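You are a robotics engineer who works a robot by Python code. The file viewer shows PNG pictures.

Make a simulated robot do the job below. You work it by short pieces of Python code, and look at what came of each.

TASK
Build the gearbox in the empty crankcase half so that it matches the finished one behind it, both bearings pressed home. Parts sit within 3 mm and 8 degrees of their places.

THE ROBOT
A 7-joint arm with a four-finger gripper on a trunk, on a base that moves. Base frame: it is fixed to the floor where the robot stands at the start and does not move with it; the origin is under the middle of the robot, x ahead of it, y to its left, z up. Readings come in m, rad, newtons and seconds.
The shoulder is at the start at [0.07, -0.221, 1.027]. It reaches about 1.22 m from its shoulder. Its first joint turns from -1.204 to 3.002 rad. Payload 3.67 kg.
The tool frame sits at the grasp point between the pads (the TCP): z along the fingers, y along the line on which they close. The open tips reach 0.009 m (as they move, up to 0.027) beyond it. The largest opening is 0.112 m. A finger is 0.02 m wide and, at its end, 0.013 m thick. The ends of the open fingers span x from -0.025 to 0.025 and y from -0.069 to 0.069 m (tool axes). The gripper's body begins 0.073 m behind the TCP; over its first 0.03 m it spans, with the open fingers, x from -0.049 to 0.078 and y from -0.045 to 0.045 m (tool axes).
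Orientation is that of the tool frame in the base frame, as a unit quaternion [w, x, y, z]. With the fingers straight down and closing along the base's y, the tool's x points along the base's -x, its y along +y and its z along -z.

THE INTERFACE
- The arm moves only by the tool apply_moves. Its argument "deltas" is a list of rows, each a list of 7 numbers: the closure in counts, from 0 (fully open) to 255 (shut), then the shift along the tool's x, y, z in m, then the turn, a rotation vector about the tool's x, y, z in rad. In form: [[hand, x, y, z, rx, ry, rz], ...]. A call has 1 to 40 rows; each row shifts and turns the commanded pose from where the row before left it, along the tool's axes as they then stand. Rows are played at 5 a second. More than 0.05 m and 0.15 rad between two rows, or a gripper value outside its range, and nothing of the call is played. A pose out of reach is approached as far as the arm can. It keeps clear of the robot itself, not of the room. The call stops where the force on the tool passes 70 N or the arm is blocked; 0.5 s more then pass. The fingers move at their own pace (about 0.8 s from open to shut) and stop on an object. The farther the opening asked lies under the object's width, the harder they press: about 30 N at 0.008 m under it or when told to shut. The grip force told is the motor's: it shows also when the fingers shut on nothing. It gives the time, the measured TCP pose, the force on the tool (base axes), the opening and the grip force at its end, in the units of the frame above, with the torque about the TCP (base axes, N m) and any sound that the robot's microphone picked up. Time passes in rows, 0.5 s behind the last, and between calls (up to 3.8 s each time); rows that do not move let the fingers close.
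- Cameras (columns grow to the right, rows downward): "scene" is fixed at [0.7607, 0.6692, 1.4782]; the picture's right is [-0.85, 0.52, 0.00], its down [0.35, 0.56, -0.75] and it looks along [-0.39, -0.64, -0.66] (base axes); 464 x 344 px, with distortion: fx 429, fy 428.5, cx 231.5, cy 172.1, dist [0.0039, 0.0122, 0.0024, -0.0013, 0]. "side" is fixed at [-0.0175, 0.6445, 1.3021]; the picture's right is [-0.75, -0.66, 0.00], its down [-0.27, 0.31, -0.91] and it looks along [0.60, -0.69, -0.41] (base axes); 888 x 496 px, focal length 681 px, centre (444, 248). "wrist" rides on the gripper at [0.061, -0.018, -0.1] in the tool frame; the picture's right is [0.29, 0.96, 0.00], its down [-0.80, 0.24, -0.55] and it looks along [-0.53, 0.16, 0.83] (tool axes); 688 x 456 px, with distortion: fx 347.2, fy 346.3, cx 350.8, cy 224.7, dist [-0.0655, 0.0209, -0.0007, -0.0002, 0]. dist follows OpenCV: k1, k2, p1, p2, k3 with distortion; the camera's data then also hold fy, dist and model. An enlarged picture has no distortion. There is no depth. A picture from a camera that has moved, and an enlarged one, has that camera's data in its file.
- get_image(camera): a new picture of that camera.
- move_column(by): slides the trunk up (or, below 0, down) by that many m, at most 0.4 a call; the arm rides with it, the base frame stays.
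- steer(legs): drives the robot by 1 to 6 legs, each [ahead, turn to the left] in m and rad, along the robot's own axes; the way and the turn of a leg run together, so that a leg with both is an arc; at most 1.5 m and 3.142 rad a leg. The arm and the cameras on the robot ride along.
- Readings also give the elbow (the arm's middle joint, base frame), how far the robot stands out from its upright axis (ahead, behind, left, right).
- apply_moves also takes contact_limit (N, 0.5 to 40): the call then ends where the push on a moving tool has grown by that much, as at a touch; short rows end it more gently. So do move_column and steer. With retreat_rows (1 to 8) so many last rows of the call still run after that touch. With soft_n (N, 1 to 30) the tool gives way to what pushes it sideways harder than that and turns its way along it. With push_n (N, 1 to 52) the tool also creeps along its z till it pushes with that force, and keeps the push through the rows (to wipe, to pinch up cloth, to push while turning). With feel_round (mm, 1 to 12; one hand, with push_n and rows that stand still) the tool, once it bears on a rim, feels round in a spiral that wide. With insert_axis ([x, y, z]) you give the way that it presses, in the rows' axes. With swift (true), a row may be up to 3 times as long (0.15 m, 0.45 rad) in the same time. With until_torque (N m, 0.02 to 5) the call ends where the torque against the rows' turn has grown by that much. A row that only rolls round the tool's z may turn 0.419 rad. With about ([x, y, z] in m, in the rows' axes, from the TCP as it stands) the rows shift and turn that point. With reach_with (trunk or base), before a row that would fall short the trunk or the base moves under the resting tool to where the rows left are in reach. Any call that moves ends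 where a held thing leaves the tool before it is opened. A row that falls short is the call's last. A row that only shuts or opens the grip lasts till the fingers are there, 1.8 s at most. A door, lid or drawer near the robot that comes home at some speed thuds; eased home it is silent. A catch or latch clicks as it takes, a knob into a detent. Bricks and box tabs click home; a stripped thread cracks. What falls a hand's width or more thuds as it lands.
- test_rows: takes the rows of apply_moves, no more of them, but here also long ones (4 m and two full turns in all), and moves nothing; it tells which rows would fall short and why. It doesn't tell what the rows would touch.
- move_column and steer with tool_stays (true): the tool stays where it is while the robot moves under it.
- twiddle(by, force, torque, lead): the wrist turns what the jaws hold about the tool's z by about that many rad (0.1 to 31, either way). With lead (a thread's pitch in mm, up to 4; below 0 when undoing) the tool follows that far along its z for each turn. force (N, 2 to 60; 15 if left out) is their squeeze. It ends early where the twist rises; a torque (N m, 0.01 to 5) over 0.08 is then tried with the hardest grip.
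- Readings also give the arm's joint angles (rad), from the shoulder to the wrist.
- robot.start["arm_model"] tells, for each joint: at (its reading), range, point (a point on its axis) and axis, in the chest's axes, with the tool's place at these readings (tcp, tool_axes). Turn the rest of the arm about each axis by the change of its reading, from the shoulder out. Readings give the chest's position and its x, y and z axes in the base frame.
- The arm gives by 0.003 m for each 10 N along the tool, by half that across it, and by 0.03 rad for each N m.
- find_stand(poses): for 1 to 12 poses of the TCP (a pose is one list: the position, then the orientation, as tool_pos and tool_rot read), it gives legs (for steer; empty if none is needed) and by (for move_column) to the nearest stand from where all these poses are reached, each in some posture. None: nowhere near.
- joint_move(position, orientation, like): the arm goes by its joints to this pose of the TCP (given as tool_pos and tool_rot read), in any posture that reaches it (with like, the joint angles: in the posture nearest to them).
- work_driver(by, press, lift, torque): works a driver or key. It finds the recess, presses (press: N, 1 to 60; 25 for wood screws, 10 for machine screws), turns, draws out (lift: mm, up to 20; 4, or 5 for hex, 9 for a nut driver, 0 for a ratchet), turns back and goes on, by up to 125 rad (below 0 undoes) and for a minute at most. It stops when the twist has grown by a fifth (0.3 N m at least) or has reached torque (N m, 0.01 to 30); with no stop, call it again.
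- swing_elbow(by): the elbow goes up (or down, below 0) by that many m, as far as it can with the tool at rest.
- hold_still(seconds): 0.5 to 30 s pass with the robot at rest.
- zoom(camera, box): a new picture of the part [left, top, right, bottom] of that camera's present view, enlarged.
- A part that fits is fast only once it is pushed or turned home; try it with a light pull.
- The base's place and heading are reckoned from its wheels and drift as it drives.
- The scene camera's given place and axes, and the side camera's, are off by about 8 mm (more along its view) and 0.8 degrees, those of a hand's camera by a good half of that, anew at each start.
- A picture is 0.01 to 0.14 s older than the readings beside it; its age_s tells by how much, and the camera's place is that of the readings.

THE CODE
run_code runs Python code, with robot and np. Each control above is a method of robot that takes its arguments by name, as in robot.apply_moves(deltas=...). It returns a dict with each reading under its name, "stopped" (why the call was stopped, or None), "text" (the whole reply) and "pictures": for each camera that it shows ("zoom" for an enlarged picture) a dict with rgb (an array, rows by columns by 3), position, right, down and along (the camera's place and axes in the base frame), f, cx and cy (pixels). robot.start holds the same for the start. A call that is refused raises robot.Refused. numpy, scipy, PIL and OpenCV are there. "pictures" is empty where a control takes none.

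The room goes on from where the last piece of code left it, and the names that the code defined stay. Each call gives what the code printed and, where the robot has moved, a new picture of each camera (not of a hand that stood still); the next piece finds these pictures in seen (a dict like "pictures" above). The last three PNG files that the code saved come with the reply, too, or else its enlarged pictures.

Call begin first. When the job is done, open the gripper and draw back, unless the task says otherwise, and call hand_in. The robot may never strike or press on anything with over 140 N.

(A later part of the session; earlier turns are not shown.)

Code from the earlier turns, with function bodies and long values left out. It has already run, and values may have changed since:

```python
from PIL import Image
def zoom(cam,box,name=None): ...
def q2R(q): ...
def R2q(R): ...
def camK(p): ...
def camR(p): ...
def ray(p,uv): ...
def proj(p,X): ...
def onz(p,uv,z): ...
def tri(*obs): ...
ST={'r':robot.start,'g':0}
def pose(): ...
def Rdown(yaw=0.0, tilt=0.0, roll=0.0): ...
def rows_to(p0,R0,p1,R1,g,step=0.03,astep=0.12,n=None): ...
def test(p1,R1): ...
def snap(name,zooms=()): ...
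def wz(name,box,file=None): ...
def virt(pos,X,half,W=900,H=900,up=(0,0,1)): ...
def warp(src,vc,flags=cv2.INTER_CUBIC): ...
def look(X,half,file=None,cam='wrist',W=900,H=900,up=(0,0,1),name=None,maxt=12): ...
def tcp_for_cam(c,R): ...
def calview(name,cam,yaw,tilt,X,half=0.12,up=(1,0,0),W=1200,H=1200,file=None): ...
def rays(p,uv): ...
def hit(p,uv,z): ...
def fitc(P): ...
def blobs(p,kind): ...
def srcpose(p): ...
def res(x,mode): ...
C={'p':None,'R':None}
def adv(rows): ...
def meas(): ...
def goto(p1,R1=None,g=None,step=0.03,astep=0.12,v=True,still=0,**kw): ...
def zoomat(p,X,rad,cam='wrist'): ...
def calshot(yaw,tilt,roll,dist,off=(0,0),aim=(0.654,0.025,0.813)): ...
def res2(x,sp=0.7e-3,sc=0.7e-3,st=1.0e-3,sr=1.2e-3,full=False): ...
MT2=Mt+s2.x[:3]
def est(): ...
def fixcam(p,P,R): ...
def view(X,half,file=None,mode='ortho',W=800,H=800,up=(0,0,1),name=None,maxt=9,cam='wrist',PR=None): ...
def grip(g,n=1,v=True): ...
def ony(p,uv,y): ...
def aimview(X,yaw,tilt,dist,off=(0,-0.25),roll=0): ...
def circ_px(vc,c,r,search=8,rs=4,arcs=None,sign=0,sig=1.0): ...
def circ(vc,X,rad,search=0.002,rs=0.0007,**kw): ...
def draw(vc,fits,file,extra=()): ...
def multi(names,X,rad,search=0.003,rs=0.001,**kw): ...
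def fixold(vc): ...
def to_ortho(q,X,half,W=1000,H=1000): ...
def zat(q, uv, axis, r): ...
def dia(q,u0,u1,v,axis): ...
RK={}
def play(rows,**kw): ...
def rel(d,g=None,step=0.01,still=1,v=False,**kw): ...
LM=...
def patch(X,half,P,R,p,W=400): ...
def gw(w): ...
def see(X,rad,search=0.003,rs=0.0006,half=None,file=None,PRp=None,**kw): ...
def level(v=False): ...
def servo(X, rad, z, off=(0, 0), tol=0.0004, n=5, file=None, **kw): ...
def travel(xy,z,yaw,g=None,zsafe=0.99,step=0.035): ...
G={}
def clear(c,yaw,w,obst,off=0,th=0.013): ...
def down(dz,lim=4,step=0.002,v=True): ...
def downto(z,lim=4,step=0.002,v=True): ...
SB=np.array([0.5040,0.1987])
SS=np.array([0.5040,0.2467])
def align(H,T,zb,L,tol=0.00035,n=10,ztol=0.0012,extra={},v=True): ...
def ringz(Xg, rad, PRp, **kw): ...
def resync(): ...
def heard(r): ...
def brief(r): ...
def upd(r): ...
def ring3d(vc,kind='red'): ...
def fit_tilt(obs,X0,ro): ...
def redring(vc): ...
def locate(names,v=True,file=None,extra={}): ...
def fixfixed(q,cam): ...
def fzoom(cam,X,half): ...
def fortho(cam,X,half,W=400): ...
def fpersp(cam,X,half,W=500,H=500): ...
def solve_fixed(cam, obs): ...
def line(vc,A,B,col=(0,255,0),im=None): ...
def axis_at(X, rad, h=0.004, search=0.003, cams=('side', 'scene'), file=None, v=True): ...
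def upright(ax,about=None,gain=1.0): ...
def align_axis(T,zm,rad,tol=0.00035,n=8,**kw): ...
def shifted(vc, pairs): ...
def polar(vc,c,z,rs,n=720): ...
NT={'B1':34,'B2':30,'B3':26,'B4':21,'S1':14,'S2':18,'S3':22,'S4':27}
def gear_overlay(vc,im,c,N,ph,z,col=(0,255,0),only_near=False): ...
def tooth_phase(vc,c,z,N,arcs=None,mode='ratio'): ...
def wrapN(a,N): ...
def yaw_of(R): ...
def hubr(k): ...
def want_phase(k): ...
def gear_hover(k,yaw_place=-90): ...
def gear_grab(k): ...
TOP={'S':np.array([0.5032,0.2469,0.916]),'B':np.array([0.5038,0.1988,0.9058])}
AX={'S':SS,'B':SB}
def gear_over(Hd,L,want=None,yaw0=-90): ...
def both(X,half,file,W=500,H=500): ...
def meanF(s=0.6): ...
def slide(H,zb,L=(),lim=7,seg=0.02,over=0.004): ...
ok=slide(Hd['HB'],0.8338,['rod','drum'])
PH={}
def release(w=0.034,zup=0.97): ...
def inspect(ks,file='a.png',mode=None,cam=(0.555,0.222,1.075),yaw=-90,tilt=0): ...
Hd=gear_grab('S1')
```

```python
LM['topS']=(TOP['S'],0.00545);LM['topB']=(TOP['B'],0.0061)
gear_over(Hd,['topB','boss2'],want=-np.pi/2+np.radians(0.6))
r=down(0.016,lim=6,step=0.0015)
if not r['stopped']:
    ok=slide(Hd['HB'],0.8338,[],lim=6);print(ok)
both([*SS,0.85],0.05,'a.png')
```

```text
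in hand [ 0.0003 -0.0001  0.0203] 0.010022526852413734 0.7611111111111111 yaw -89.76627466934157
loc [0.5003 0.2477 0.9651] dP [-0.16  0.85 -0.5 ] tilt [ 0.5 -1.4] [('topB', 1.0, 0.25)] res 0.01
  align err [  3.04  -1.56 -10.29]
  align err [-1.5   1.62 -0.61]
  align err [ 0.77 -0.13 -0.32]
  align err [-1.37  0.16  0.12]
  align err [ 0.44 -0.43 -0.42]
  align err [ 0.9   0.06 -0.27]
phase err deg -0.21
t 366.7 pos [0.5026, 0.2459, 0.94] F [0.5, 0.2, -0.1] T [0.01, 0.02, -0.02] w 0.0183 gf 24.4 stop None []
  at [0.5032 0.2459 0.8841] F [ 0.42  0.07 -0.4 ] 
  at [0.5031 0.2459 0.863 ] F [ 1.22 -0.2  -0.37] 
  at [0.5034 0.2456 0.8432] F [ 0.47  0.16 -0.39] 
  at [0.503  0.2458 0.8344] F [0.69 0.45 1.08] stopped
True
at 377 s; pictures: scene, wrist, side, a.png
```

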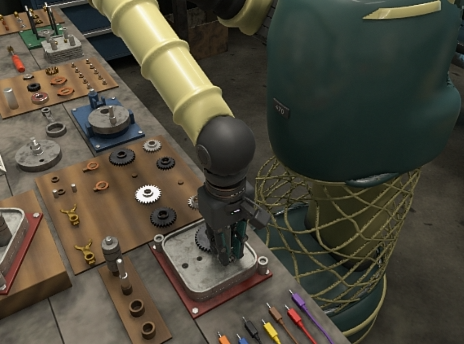

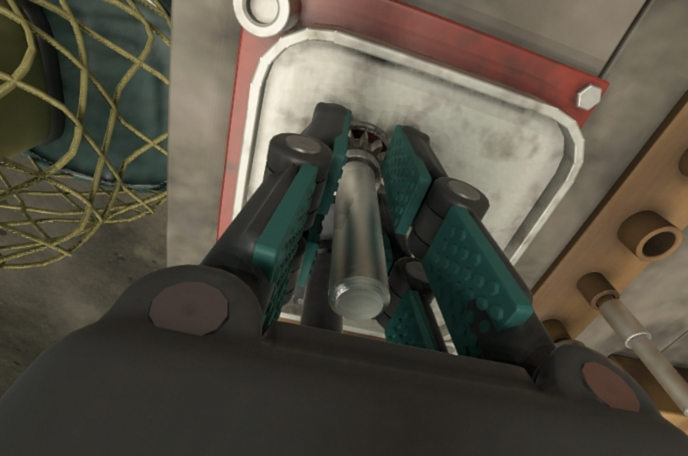

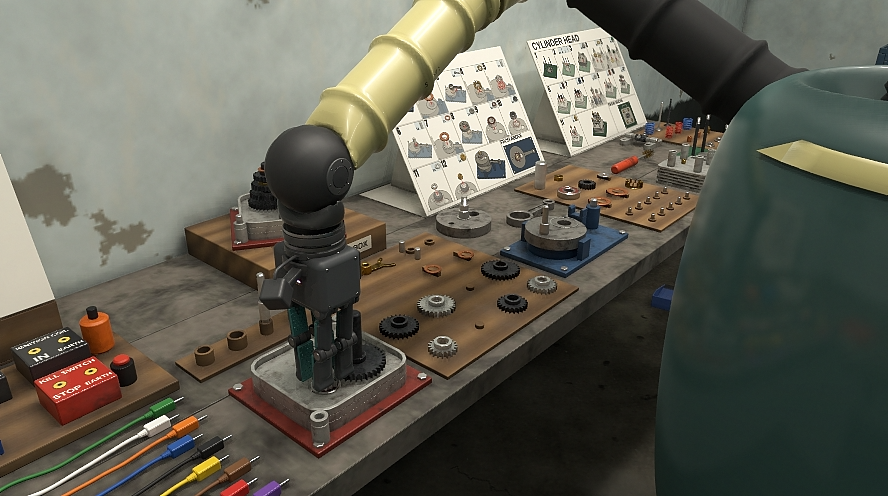

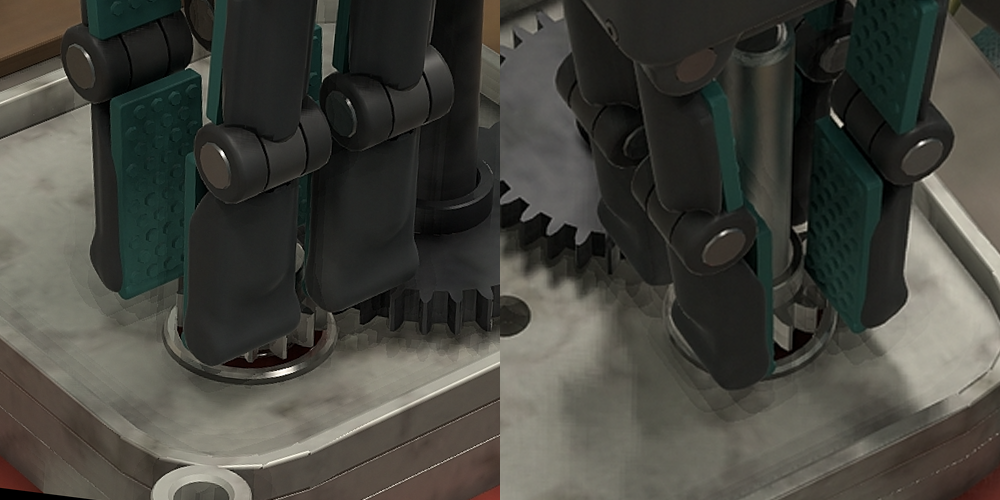

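```python
def inspect(ks,file='a.png',mode=None,yaw=-90,cam=(0.520,0.226,1.10),Lm=('rod','drum'),half=0.06):
    R=Rdown(yaw,15);t=np.array(cam)-R@MT2
    goto(t,R,g=gw(0.10),v=False,still=2);ST['yaw']=yaw
    P,R,p=locate(list(Lm)+['boss1'],v=True)
    for s_ in 'SB':
        f=see(TOP[s_],LM['top'+s_][1],rs=0.0003,search=0.002,PRp=(P,R,p));print('top',s_,f['c'],round(f['r']*1e3,2),round(f['fr'],2))
        if f['fr']>0.6: TOP[s_]=f['c'];LM['top'+s_]=(f['c'],LM['top'+s_][1])
    z=0.8417+0.015*(int(ks[-1][1])-1)
    vc=view([0.518,0.2187,z],half,None,W=800,H=800,PR=(P,R),maxt=6);im=(255*(vc['rgb']/255.)**0.8).astype(np.uint8)
    for k in ks:
        z=0.8417+0.015*(int(k[1])-1);N=NT[k];c=AX[k[0]]+(TOP[k[0]][:2]-AX[k[0]])*(z-0.82)/0.09
        gear_overlay(vc,im,c,N,want_phase(k),z,(0,255,0) if k[0]=='B' else (255,0,0))
    Image.fromarray(im).save(file);return vc
release(0.030)
vc=inspect(['B1','S1'])
both([0.504,0.225,0.845],0.05,'b.png')
```

```text
loc [0.5373 0.1963 0.9849] dP [0.33 0.01 1.46] tilt [259.1   0.8] [('rod', 0.99, 0.24), ('drum', 1.0, 0.24), ('boss1', 0.95, 0.25)] res 0.06
top S [0.5031 0.2465 0.916 ] 5.5 0.87
top B [0.5038 0.1982 0.9058] 6.16 0.86
at 383 s; pictures: scene, wrist, side, a.png, b.png
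```

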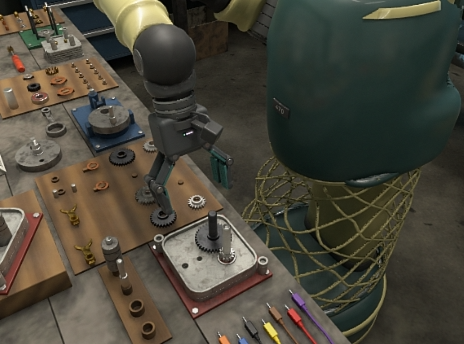

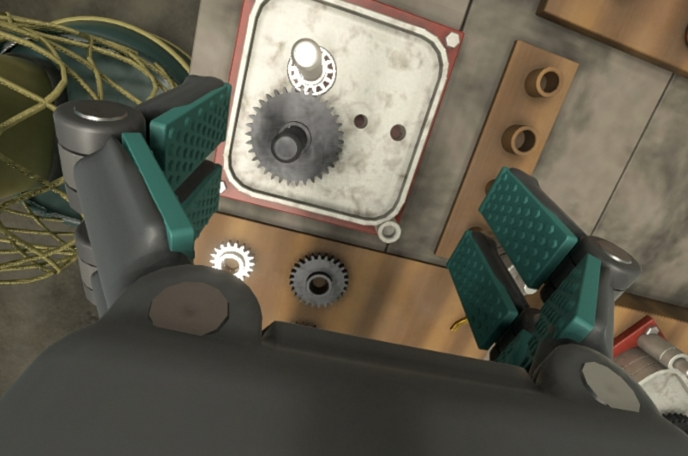

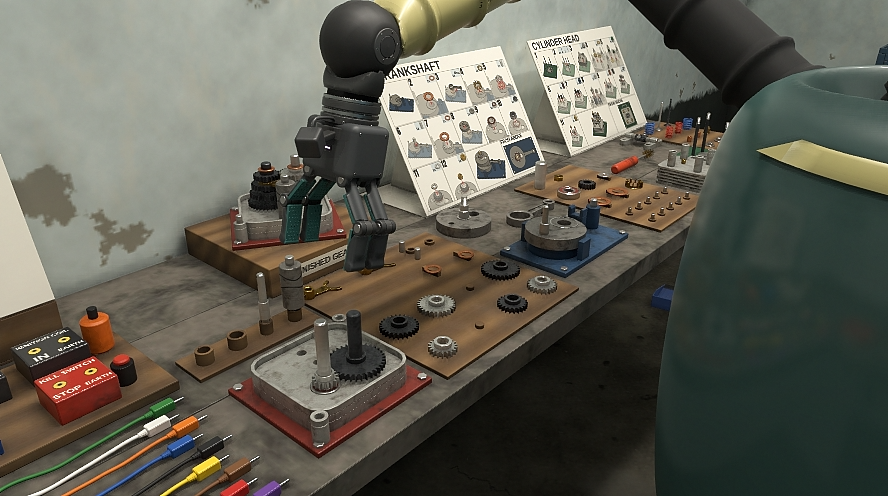

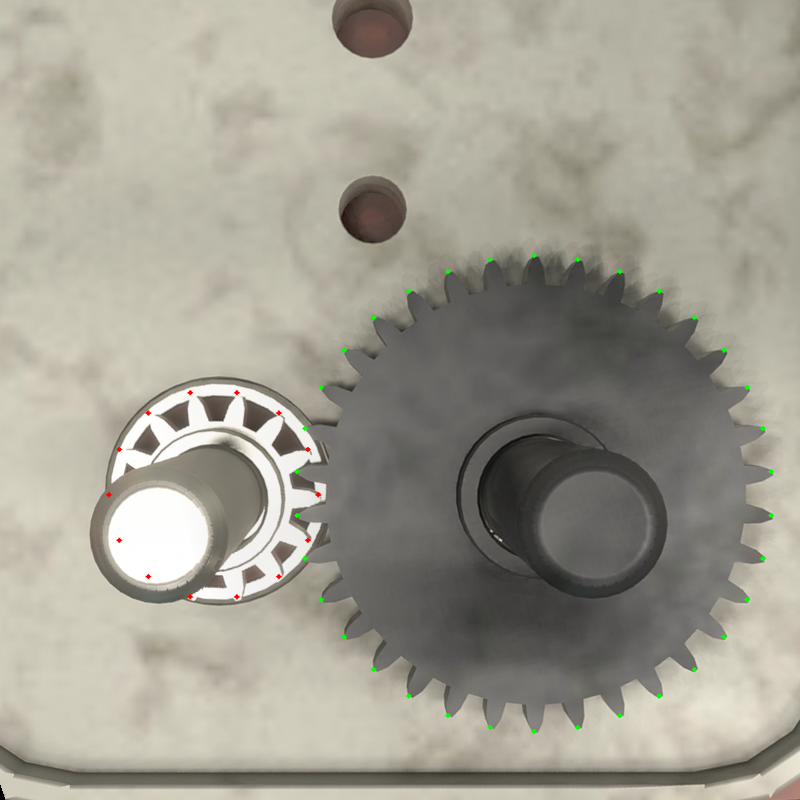

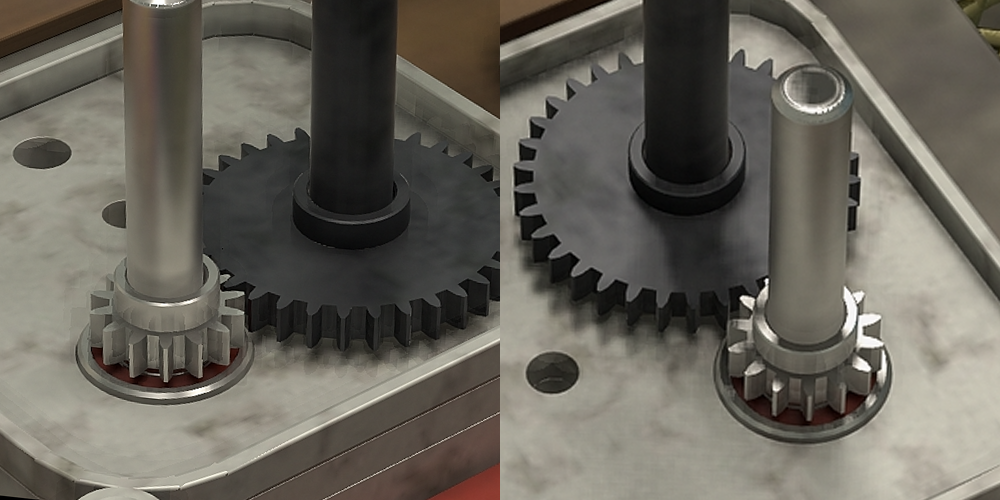

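```python
def gear_put(Hd,L,want=None,yaw0=-90):
    k=Hd['k'];zb=0.8338+0.015*(int(k[1])-1)
    gear_over(Hd,L,want,yaw0)
    r=down(0.014,lim=6,step=0.0015)
    if r['stopped']: return False
    return slide(Hd['HB'],zb,[l for l in L if not l.startswith('top')],lim=6)
f=gear_hover('B2')
Hd=gear_grab('B2')
ok=gear_put(Hd,['topS','rod','drum']);print(ok)
if ok:
    release();vc=inspect(['B2'])
```

```text
servo [ 0.5544 -0.1596  0.821 ] r 11.78 fr 0.88 err [ -1.48  -0.2  -11.39]
 servo [ 0.5537 -0.1596  0.821 ] r 11.53 fr 0.98 err [ 0.26  0.58 -0.94]
 servo [ 0.5544 -0.1597  0.821 ] r 11.54 fr 0.98 err [-0.27  0.33 -0.98]
t 392.6 pos [0.5515, -0.161, 0.8417] F [-0.1, 0.4, -0.4] T [0.03, -0.02, -0.01] w 0.0359 gf 0.0 stop None []
before [0.0004 0.001  0.0207] 0.011804276813570607 0.8777777777777778
t 393.6 pos [0.5523, -0.1598, 0.8423] F [1.7, -0.7, 1.0] T [-0.02, -0.01, -0.03] w 0.0223 gf 28.9 stop None []
gripped [ 0.0006 -0.0001  0.0212] 0.01178807143926863 0.7666666666666667
t 395.0 pos [0.5521, -0.1598, 0.8524] F [-0.4, 0.7, -0.5] T [-0.01, 0.0, -0.04] w 0.0223 gf 30.0 stop None []
lifted [ 0.0006 -0.0001  0.0212] 0.011791817710707959 0.7333333333333333
phase off the board value, deg 1.32
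in hand [ 0.0003 -0.0001  0.0212] 0.01149983645766169 0.7388888888888889 yaw -91.51764274704655
loc [0.5024 0.198  0.9572] dP [-0.44  0.02  0.15] tilt [ 3.8 -0.3] [('rod', 1.0, 0.24), ('drum', 1.0, 0.25)] res 0.05
  align err [  1.59  -0.51 -11.67]
  align err [-0.64 -0.46  2.62]
  align err [ 0.58  0.34 -0.55]
  align err [-0.02  0.5  -0.76]
phase err deg 0.22
t 404.3 pos [0.5036, 0.1978, 0.9321] F [0.1, 0.6, -2.1] T [0.02, 0.01, -0.02] w 0.0223 gf 30.3 stop None []
  at [0.5031 0.1975 0.8747] F [ 0.37  1.27 -1.23] 
  at [0.5039 0.1985 0.8569] F [-0.49  0.64 -1.68] 
  at [0.504  0.1983 0.8494] F [-1.34  3.12 -0.68] stopped
True
loc [0.5372 0.1954 0.9846] dP [-0.3   0.62  0.75] tilt [261.6   2.2] [('rod', 0.99, 0.22), ('drum', 1.0, 0.24), ('boss1', 0.94, 0.26)] res 0.08
top S [0.5032 0.2466 0.916 ] 5.51 0.89
top B [0.5038 0.1983 0.9058] 6.14 0.82
at 418 s; pictures: scene, wrist, side, b.png, a.png
```

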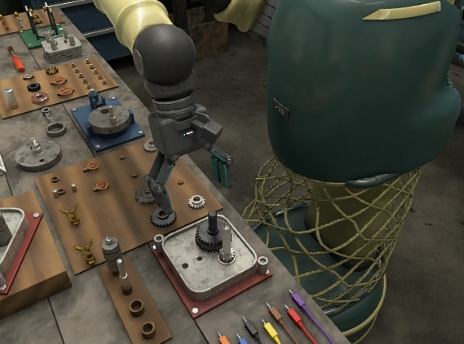

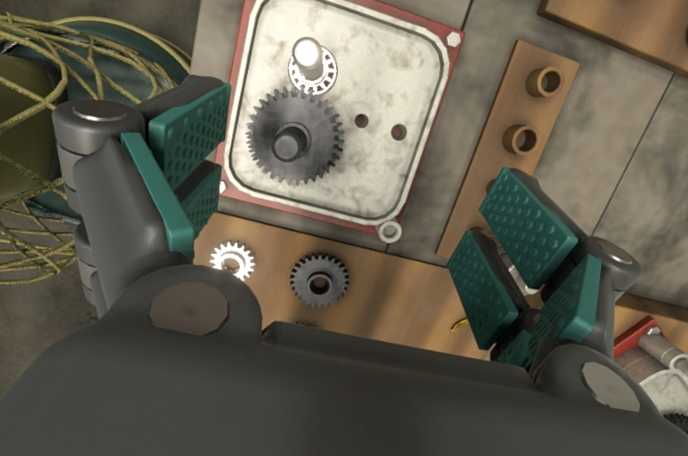

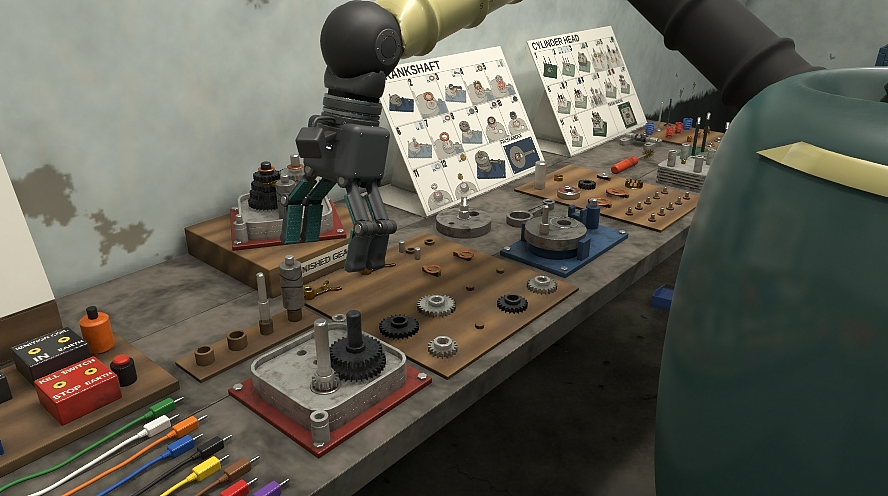

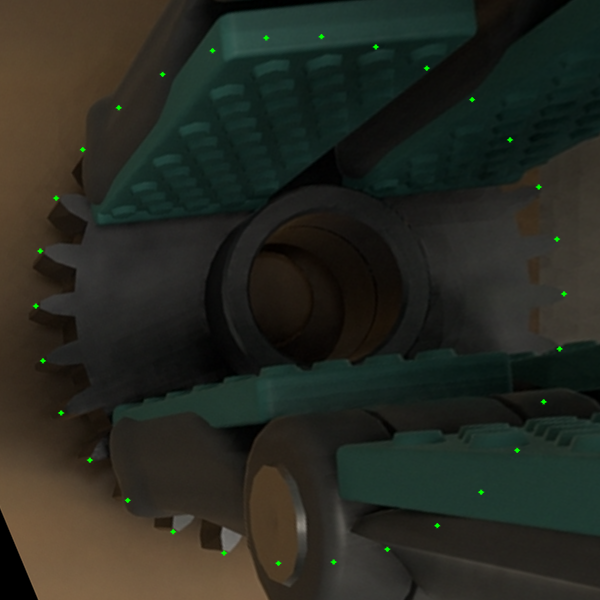

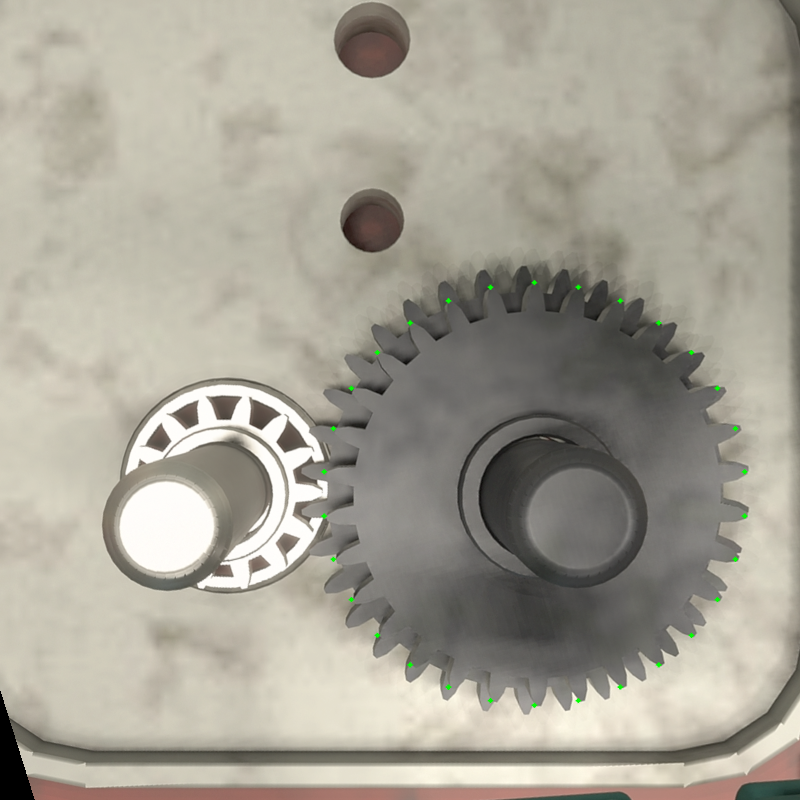

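```python
G['S2']=np.array([0.4740,0.0742,0.821])
f=gear_hover('S2')
Hd=gear_grab('S2')
ok=gear_put(Hd,['topB','boss2']);print(ok)
if ok:
    release(0.032);vc=inspect(['B2','S2'])
```

```text
servo [0.474 0.075 0.821] r 11.53 fr 0.89 err [ 1.82  2.97 -9.28]
 servo [0.4735 0.0736 0.821 ] r 11.53 fr 0.98 err [-1.22 -0.83 -0.46]
 servo [0.4746 0.0741 0.821 ] r 11.61 fr 0.96 err [ 0.31 -0.71 -1.58]
 servo [0.4738 0.0742 0.821 ] r 11.56 fr 0.96 err [-0.23 -0.19  0.77]
t 425.2 pos [0.4718, 0.0749, 0.8416] F [0.3, -0.1, -1.0] T [0.0, 0.02, -0.01] w 0.0365 gf 0.0 stop None []
before [0.0001 0.0004 0.0205] 0.011513783206337516 0.9722222222222222
t 426.2 pos [0.4724, 0.074, 0.8406] F [0.3, -0.1, -0.8] T [0.0, 0.0, 0.0] w 0.0217 gf 29.6 stop None []
gripped [ 0.0004 -0.0002  0.02  ] 0.011779801163128358 0.8277777777777777
t 427.5 pos [0.4737, 0.0747, 0.8531] F [-0.4, 0.1, -0.9] T [-0.03, -0.01, 0.01] w 0.0217 gf 29.9 stop None []
lifted [ 0.0004 -0.0002  0.02  ] 0.011782832103907105 0.8333333333333334
phase off the board value, deg 0.23
in hand [ 0.0004 -0.0002  0.02  ] 0.011792287672040713 0.7777777777777778 yaw -90.28164997007444
loc [0.5021 0.2468 0.9633] dP [ 0.21  1.92 -0.68] tilt [-0.9  1.2] [('topB', 1.0, 0.23)] res 0.02
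  align err [ 1.36 -0.61 -8.75]
  align err [0.29 1.84 0.38]
  align err [-1.04 -0.03  0.9 ]
  align err [-0.35 -0.49  0.64]
  align err [0.97 0.16 1.2 ]
  align err [-0.24  0.25 -1.16]
phase err deg -0.2
t 436.5 pos [0.5035, 0.2458, 0.9399] F [-0.3, 1.1, -1.4] T [0.01, -0.01, -0.01] w 0.0217 gf 30.6 stop None []
  at [0.5036 0.2466 0.8867] F [ 0.14  0.09 -0.33] 
  at [0.5038 0.2468 0.8668] F [ 0.    0.31 -1.09] 
  at [0.5035 0.2469 0.8494] F [ 1.04 -0.96  0.55] stopped
True
loc [0.5397 0.1973 0.9844] dP [-1.13  1.09  0.56] tilt [261.5   1.6] [('rod', 1.0, 0.21), ('drum', 1.0, 0.24), ('boss1', 0.94, 0.26)] res 0.05
top S [0.5036 0.2468 0.916 ] 5.17 0.89
top B [0.5038 0.1982 0.9058] 6.15 0.8
at 451 s; pictures: scene, wrist, side, b.png, a.png
```

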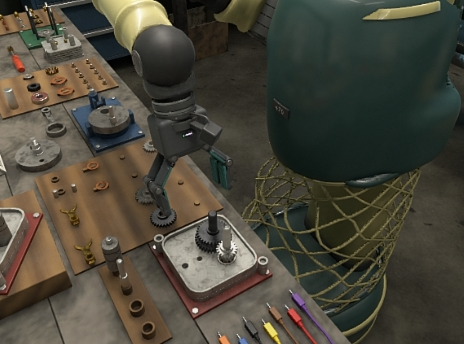

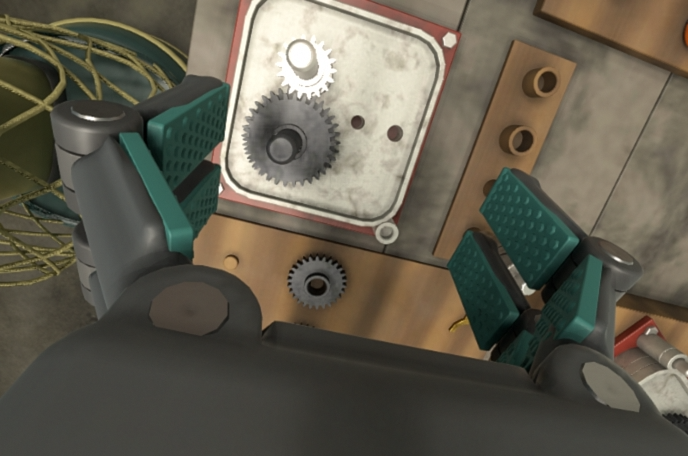

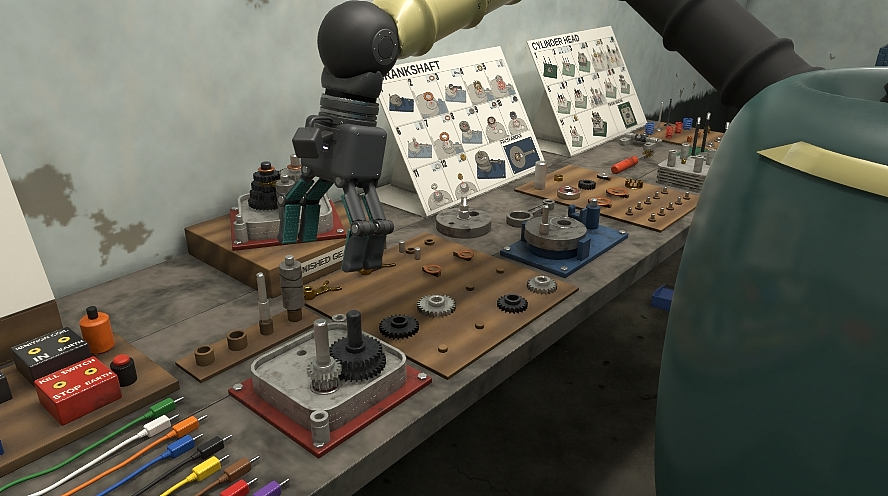

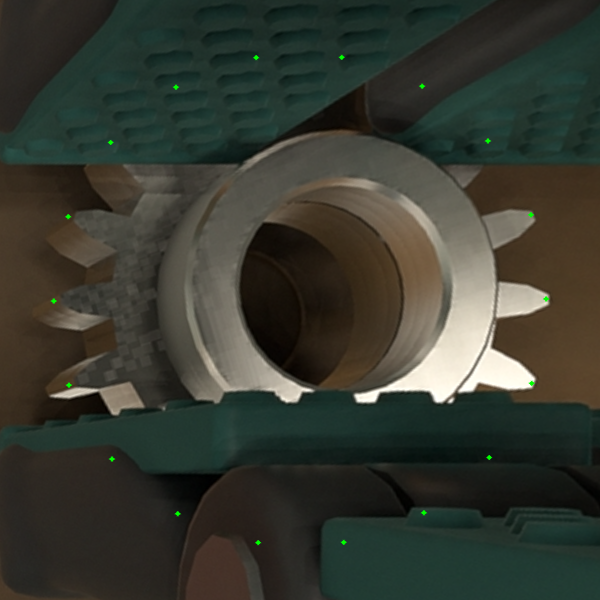

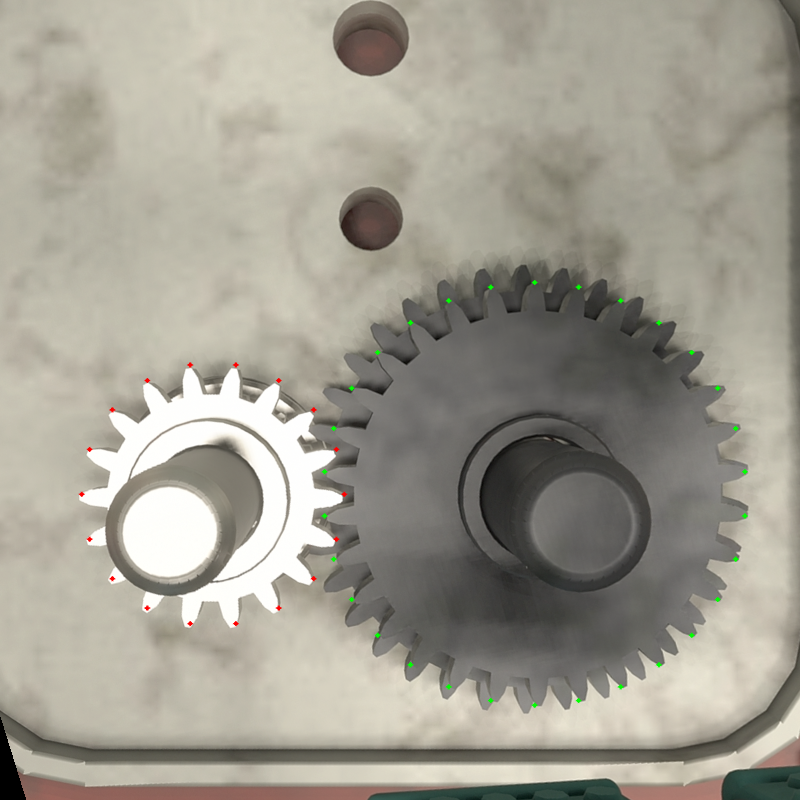

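```python
goto(C['p']+[0,0,0.005],Rdown(-90),v=False)
OFF=(0.015,0)
travel(RK['rod'][:2]+[0.015,0],0.94,0,g=gw(0.024),zsafe=0.985)
f=servo(RK['rod'],0.0033,0.936,off=OFF,tol=0.0006,rs=0.0004,file='a.png')
```

```text
servo [0.6844 0.2001 0.8965] r 3.57 fr 0.95 err [-0.34  0.57 -4.07]
 servo [0.6835 0.1998 0.8965] r 3.54 fr 0.99 err [ 0.97 -0.32  0.65]
 servo [0.6836 0.1999 0.8965] r 3.56 fr 0.98 err [ 1.12 -0.27  0.35]
 servo [0.684  0.1999 0.8965] r 3.55 fr 0.93 err [-0.58  0.59  1.02]
 servo [0.6845 0.2002 0.8965] r 3.56 fr 0.96 err [-0.29 -0.51 -0.53]
at 458 s; pictures: scene, wrist, side, a.png
```

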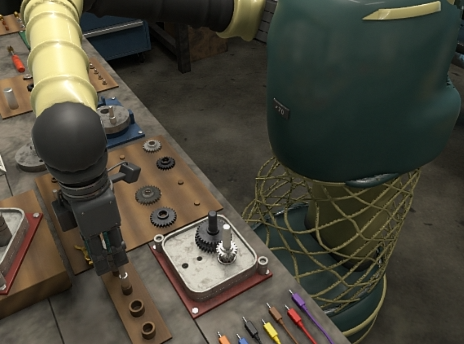

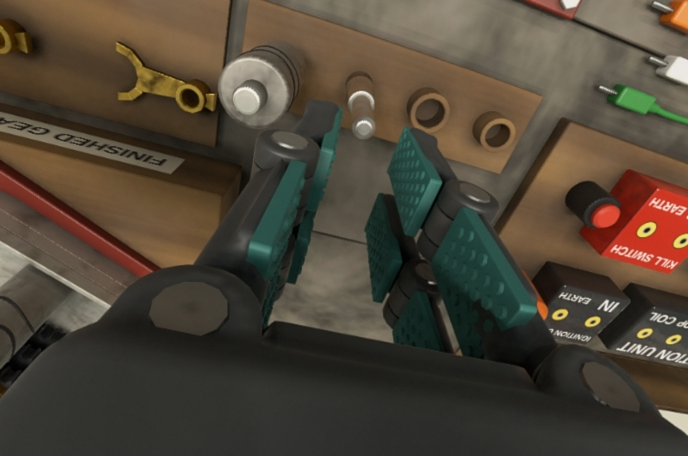

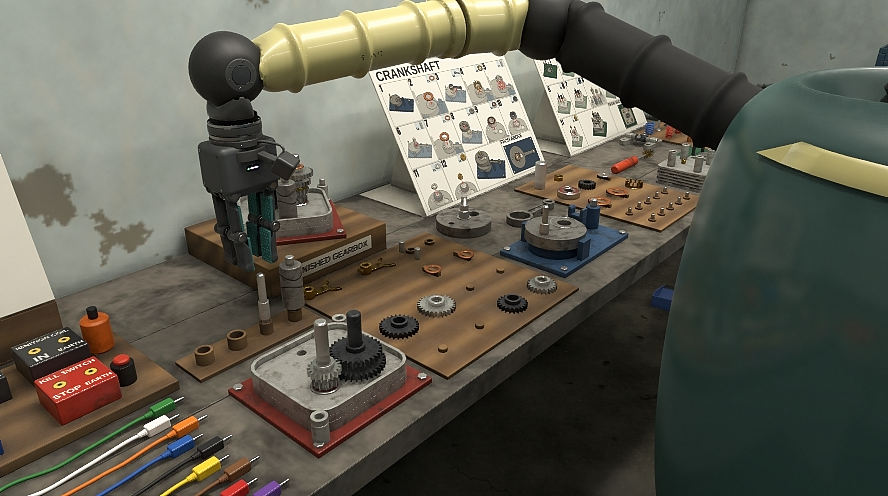

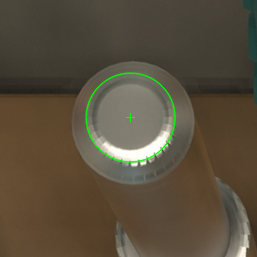

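```python
r=downto(0.8995,step=0.004);assert not r['stopped']
f=servo(RK['rod'],0.0035,0.8995,off=OFF,tol=0.0006,rs=0.0003,n=4)
r=grip(255,3)
f=see(RK['rod'],0.0035,rs=0.0003,file='b.png');print(f['c'],f['r'],f['fr'],f['tool']);HT=f['tool'].copy()
r=down(-0.03,lim=6,step=0.003);assert not r['stopped']
P,R,p=est();f=see(P+R@HT,0.0035,rs=0.0003,PRp=(P,R,p));print(f['c'],f['r'],f['fr'],f['tool'])
both(P+R@(HT+[0,0,0.04]),0.06,'a.png')
```

```text
t 460.6 pos [0.698, 0.1988, 0.9001] F [0.3, 0.4, -0.1] T [0.0, -0.02, -0.02] w 0.0241 gf 0.1 stop None []
 servo [0.6838 0.1996 0.8965] r 3.53 fr 0.97 err [ 0.35  0.33 -0.57]
t 461.6 pos [0.6977, 0.1988, 0.9004] F [0.1, 0.7, 0.1] T [-0.01, 0.06, 0.01] w 0.0101 gf 29.7 stop None []
[0.6843 0.1991 0.8965] 0.003528223707720557 0.7833333333333333 [ 0.0137 -0.0001  0.0039]
t 464.0 pos [0.6994, 0.1998, 0.9301] F [0.0, 0.6, -0.5] T [-0.02, 0.02, 0.01] w 0.0101 gf 29.8 stop None []
[0.6858 0.1998 0.9261] 0.0035277752194890198 0.7944444444444444 [ 0.0135 -0.      0.0039]
at 464 s; pictures: scene, wrist, side, b.png, a.png
```

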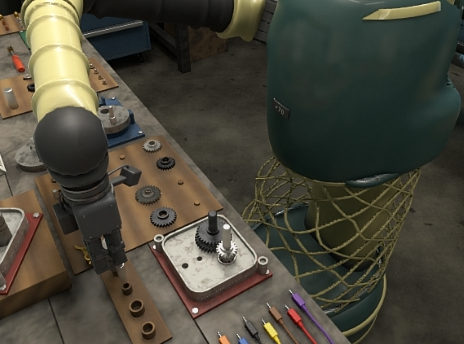

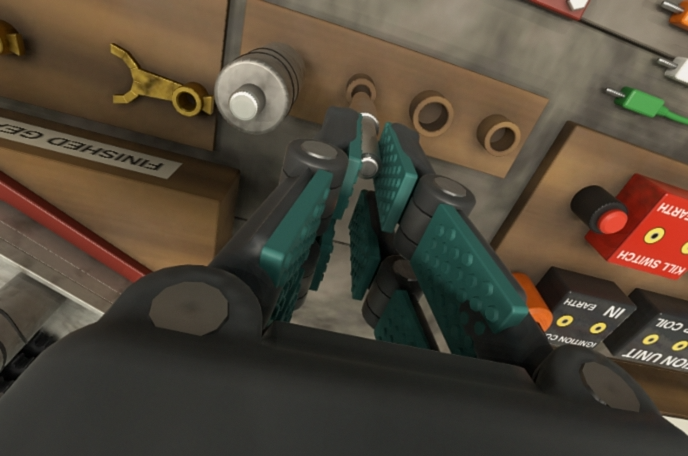

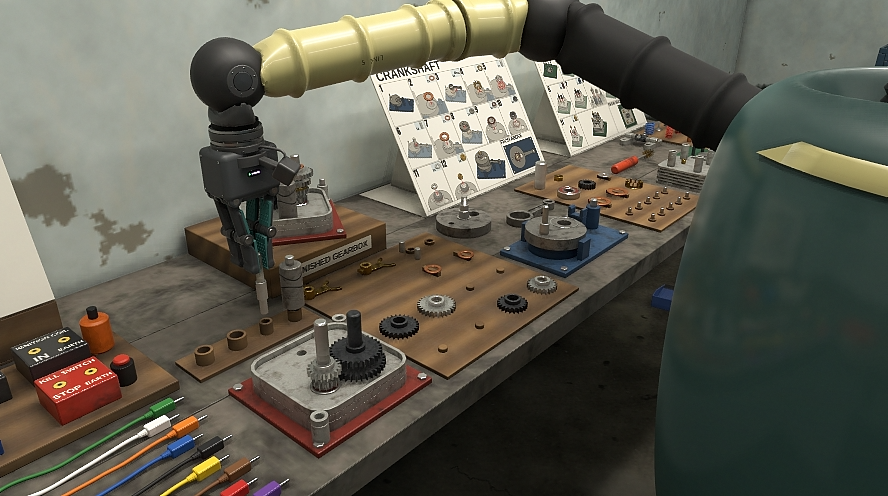

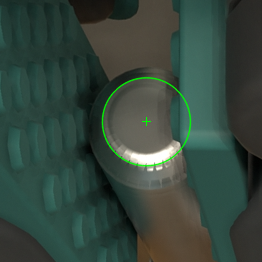

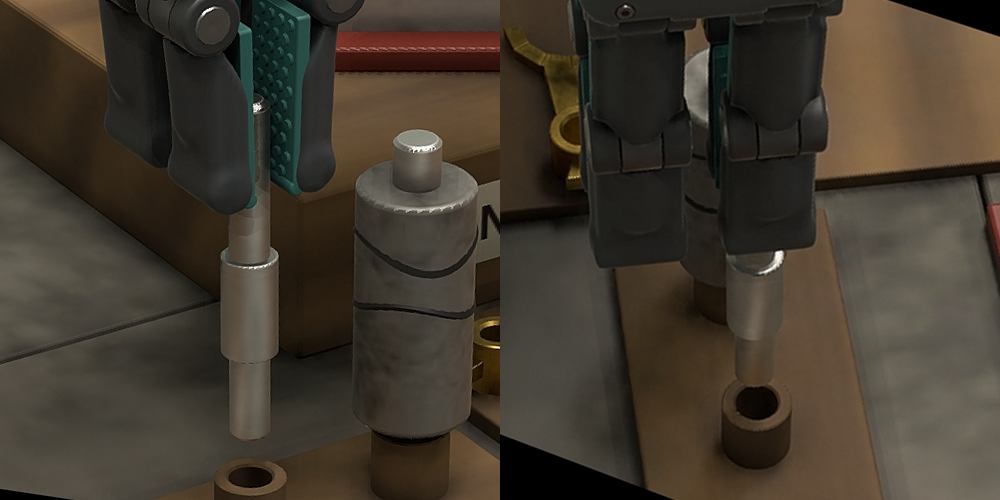

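```python
Lr=0.090
HBr=HT+[0,0,Lr]
travel([0.578+0.0135,0.2227],0.842+HBr[2],0,zsafe=1.0,step=0.02)
P,R,p=locate(['rod','topS','topB']);X=P+R@HBr;print(X)
A1=axis_at(X+[0,0,0.008],0.00495,file='a.png',h=0.003);A2=axis_at(X+[0,0,0.034],0.0067,file='b.png',h=0.003)
h1=R.T@(A1-P);h2=R.T@(A2-P);f=see(P+R@HT,0.0035,rs=0.0003,PRp=(P,R,p));print(h1,h2,f['tool'])
```

```text
loc [0.5914 0.2221 0.9352] dP [-0.15  0.37  0.02] tilt [1.7 0.2] [('rod', 1.0, 0.25)] res 0.01
[0.5776 0.2221 0.8413]
axis at z 0.8493 [0.5769 0.2223] off [-0.7   0.13]
axis at z 0.8753 [0.5769 0.2224] off [-0.76  0.25]
[0.0144 0.     0.0859] [0.0145 0.0002 0.0599] [0.0132 0.0002 0.0039]
at 468 s; pictures: scene, wrist, side, a.png, b.png
```

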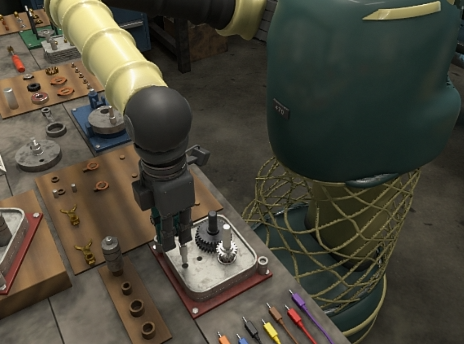

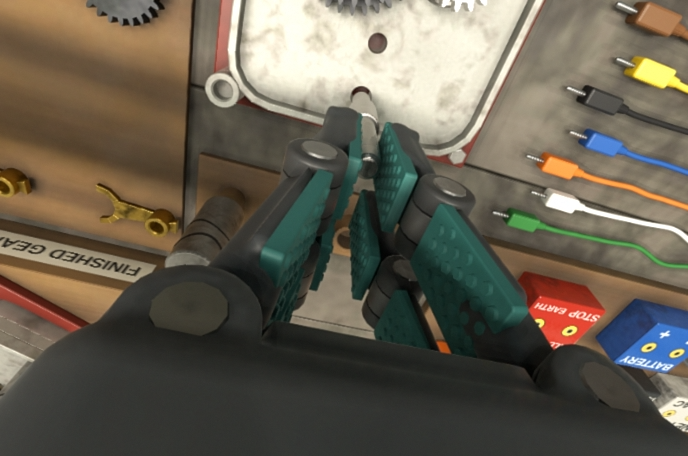

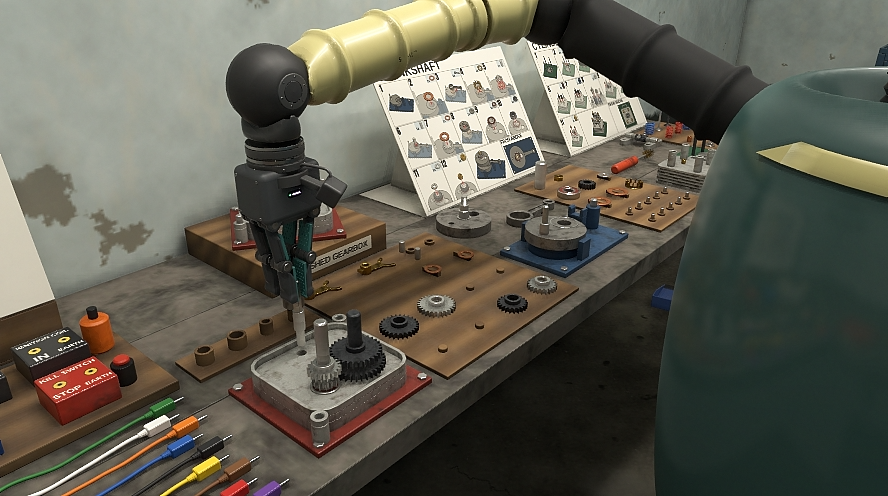

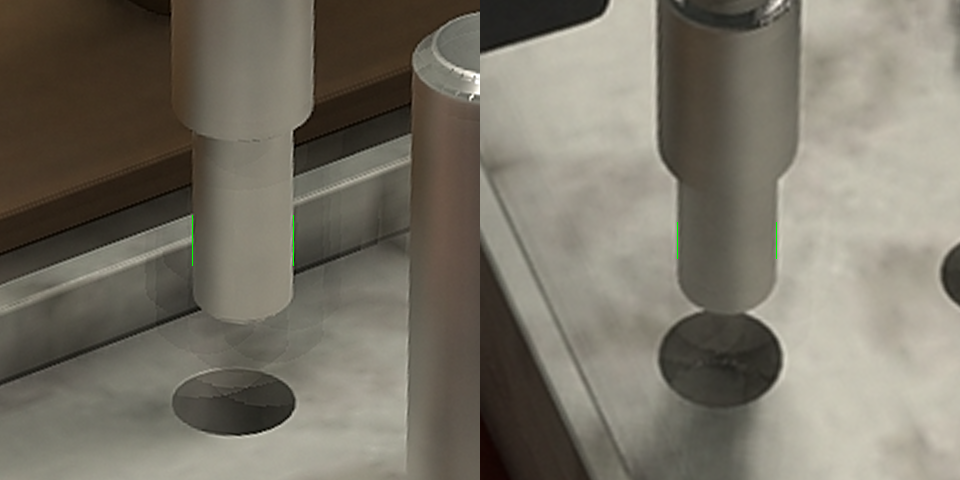

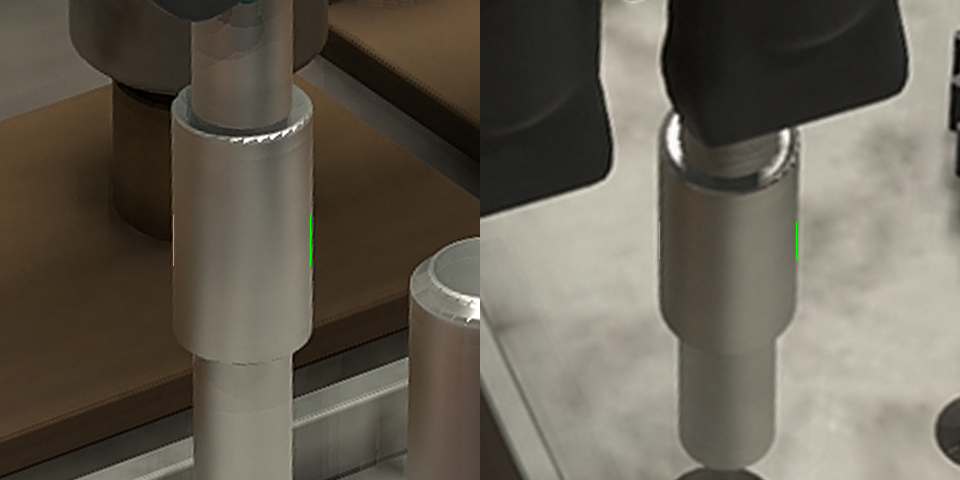

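```python
HBr=np.array([0.0144,0.0,HT[2]+Lr]);RH=np.array([0.5479,0.2227])
rel([-0.029,0,-0.004],step=0.006)
LR=['topS','topB','boss1']
P,R,p,e=align(HBr,RH,0.834,LR,n=6)
a=fpersp('scene',np.r_[RH,0.838],0.02,450,450);b=view(np.r_[RH,0.83],0.015,W=450,H=450,PR=(P,R));c=fpersp('side',np.r_[RH,0.838],0.02,450,450)
ims=[]
for vc in(a,c):
    im=vc['rgb'].copy()
    for sg in(-1,1):
        o=vc['right']*0.00495*sg;line(vc,np.r_[RH,0.83]+o,np.r_[RH,0.85]+o,im=im)
    ims.append(im)
Image.fromarray(np.hstack(ims+[b['rgb']])).save('a.png')
```

```text
loc [0.5627 0.2214 0.932 ] dP [ 0.31 -0.52  0.28] tilt [ 2.  -2.7] [('boss1', 0.91, 0.3)] res 0.01
  align err [-0.66  1.08 -4.07]
  align err [ 1.37 -1.6  -0.48]
  align err [-0.1   0.72  1.4 ]
  align err [-0.73  0.35 -1.36]
  align err [-0.25  1.21  0.6 ]
  align err [-0.22 -0.54  0.7 ]
at 472 s; pictures: scene, wrist, side, a.png
```

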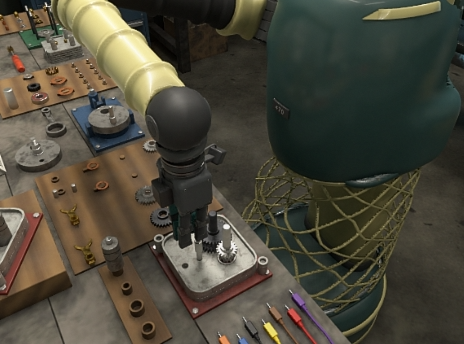

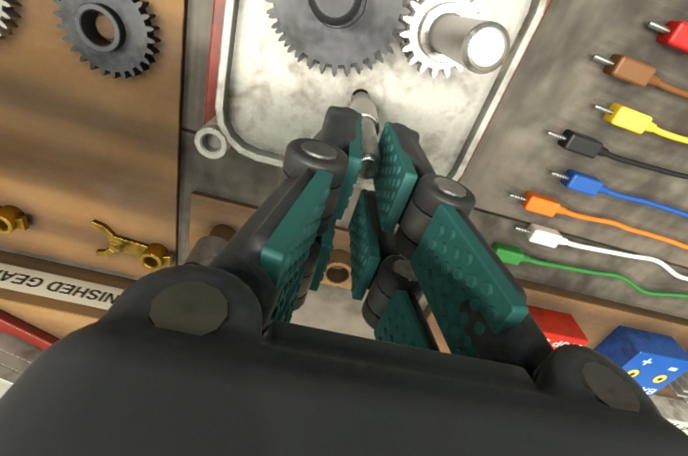

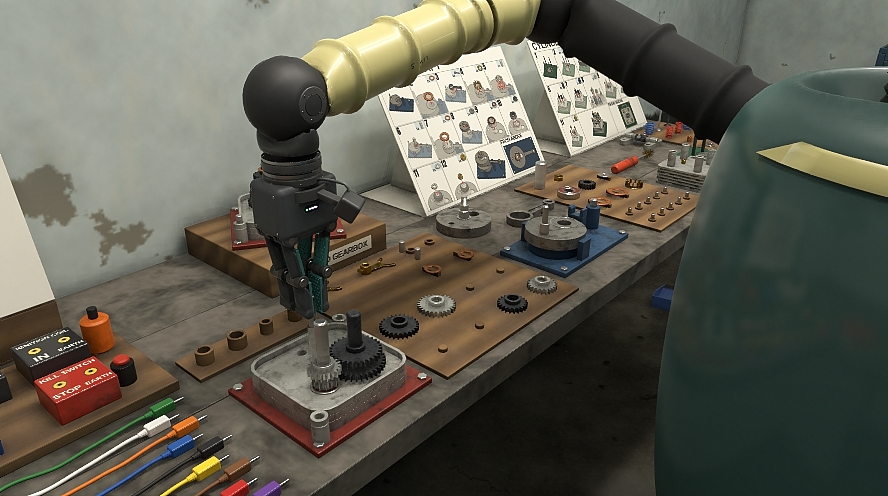

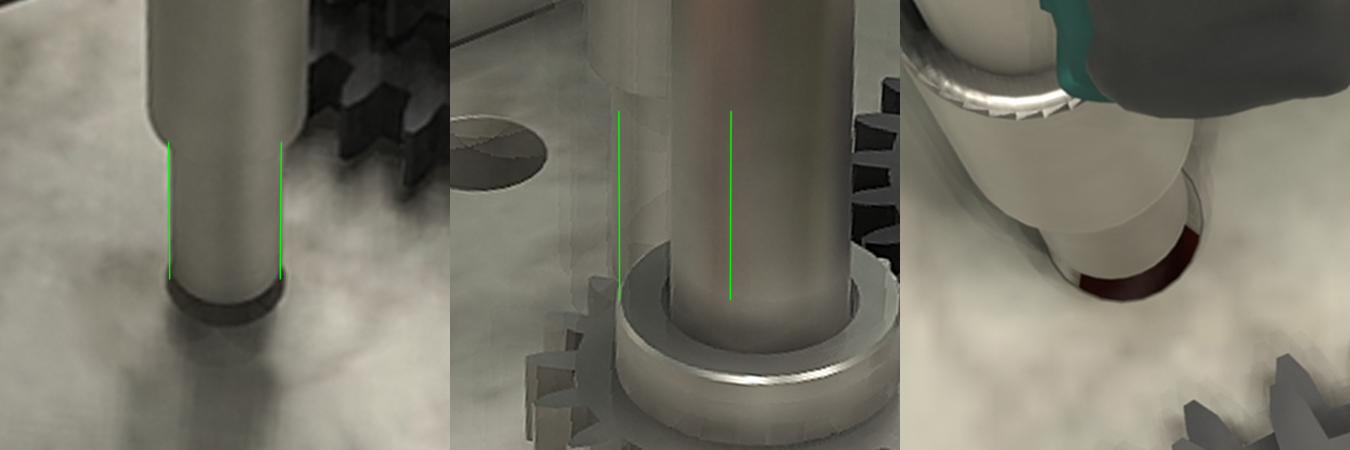

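```python
rel([-0.0002,-0.0004,0])
r=down(0.012,lim=5,step=0.001)
P,R,p=locate(LR);print(P+R@HBr)
if not r['stopped']:
    ok=slide(HBr,0.807,['boss1'],lim=6);print(ok)
P,R,p=locate(LR);f=see(P+R@HT,0.0035,rs=0.0003,PRp=(P,R,p));print(f['c'],f['tool'])
both([*RH,0.85],0.04,'a.png')
```

```text
t 475.6 pos [0.5613, 0.2229, 0.9146] F [1.1, -0.2, -0.6] T [-0.02, -0.07, 0.0] w 0.0101 gf 29.8 stop None []
loc [0.5618 0.2223 0.9155] dP [ 0.1  -0.07  0.07] tilt [ 1.5 -2.5] [('boss1', 0.92, 0.28)] res 0.0
[0.5476 0.2225 0.8216]
  at [0.5465 0.2233 0.8086] F [-0.05  0.3   0.5 ] stopped
False
loc [0.5609 0.223  0.9025] dP [-0.26  0.35 -0.26] tilt [ 2.8 -0.2] [('boss1', 0.93, 0.25)] res 0.01
[0.5471 0.2232 0.8986] [0.0138 0.0002 0.0039]
at 479 s; pictures: scene, wrist, side, a.png
```

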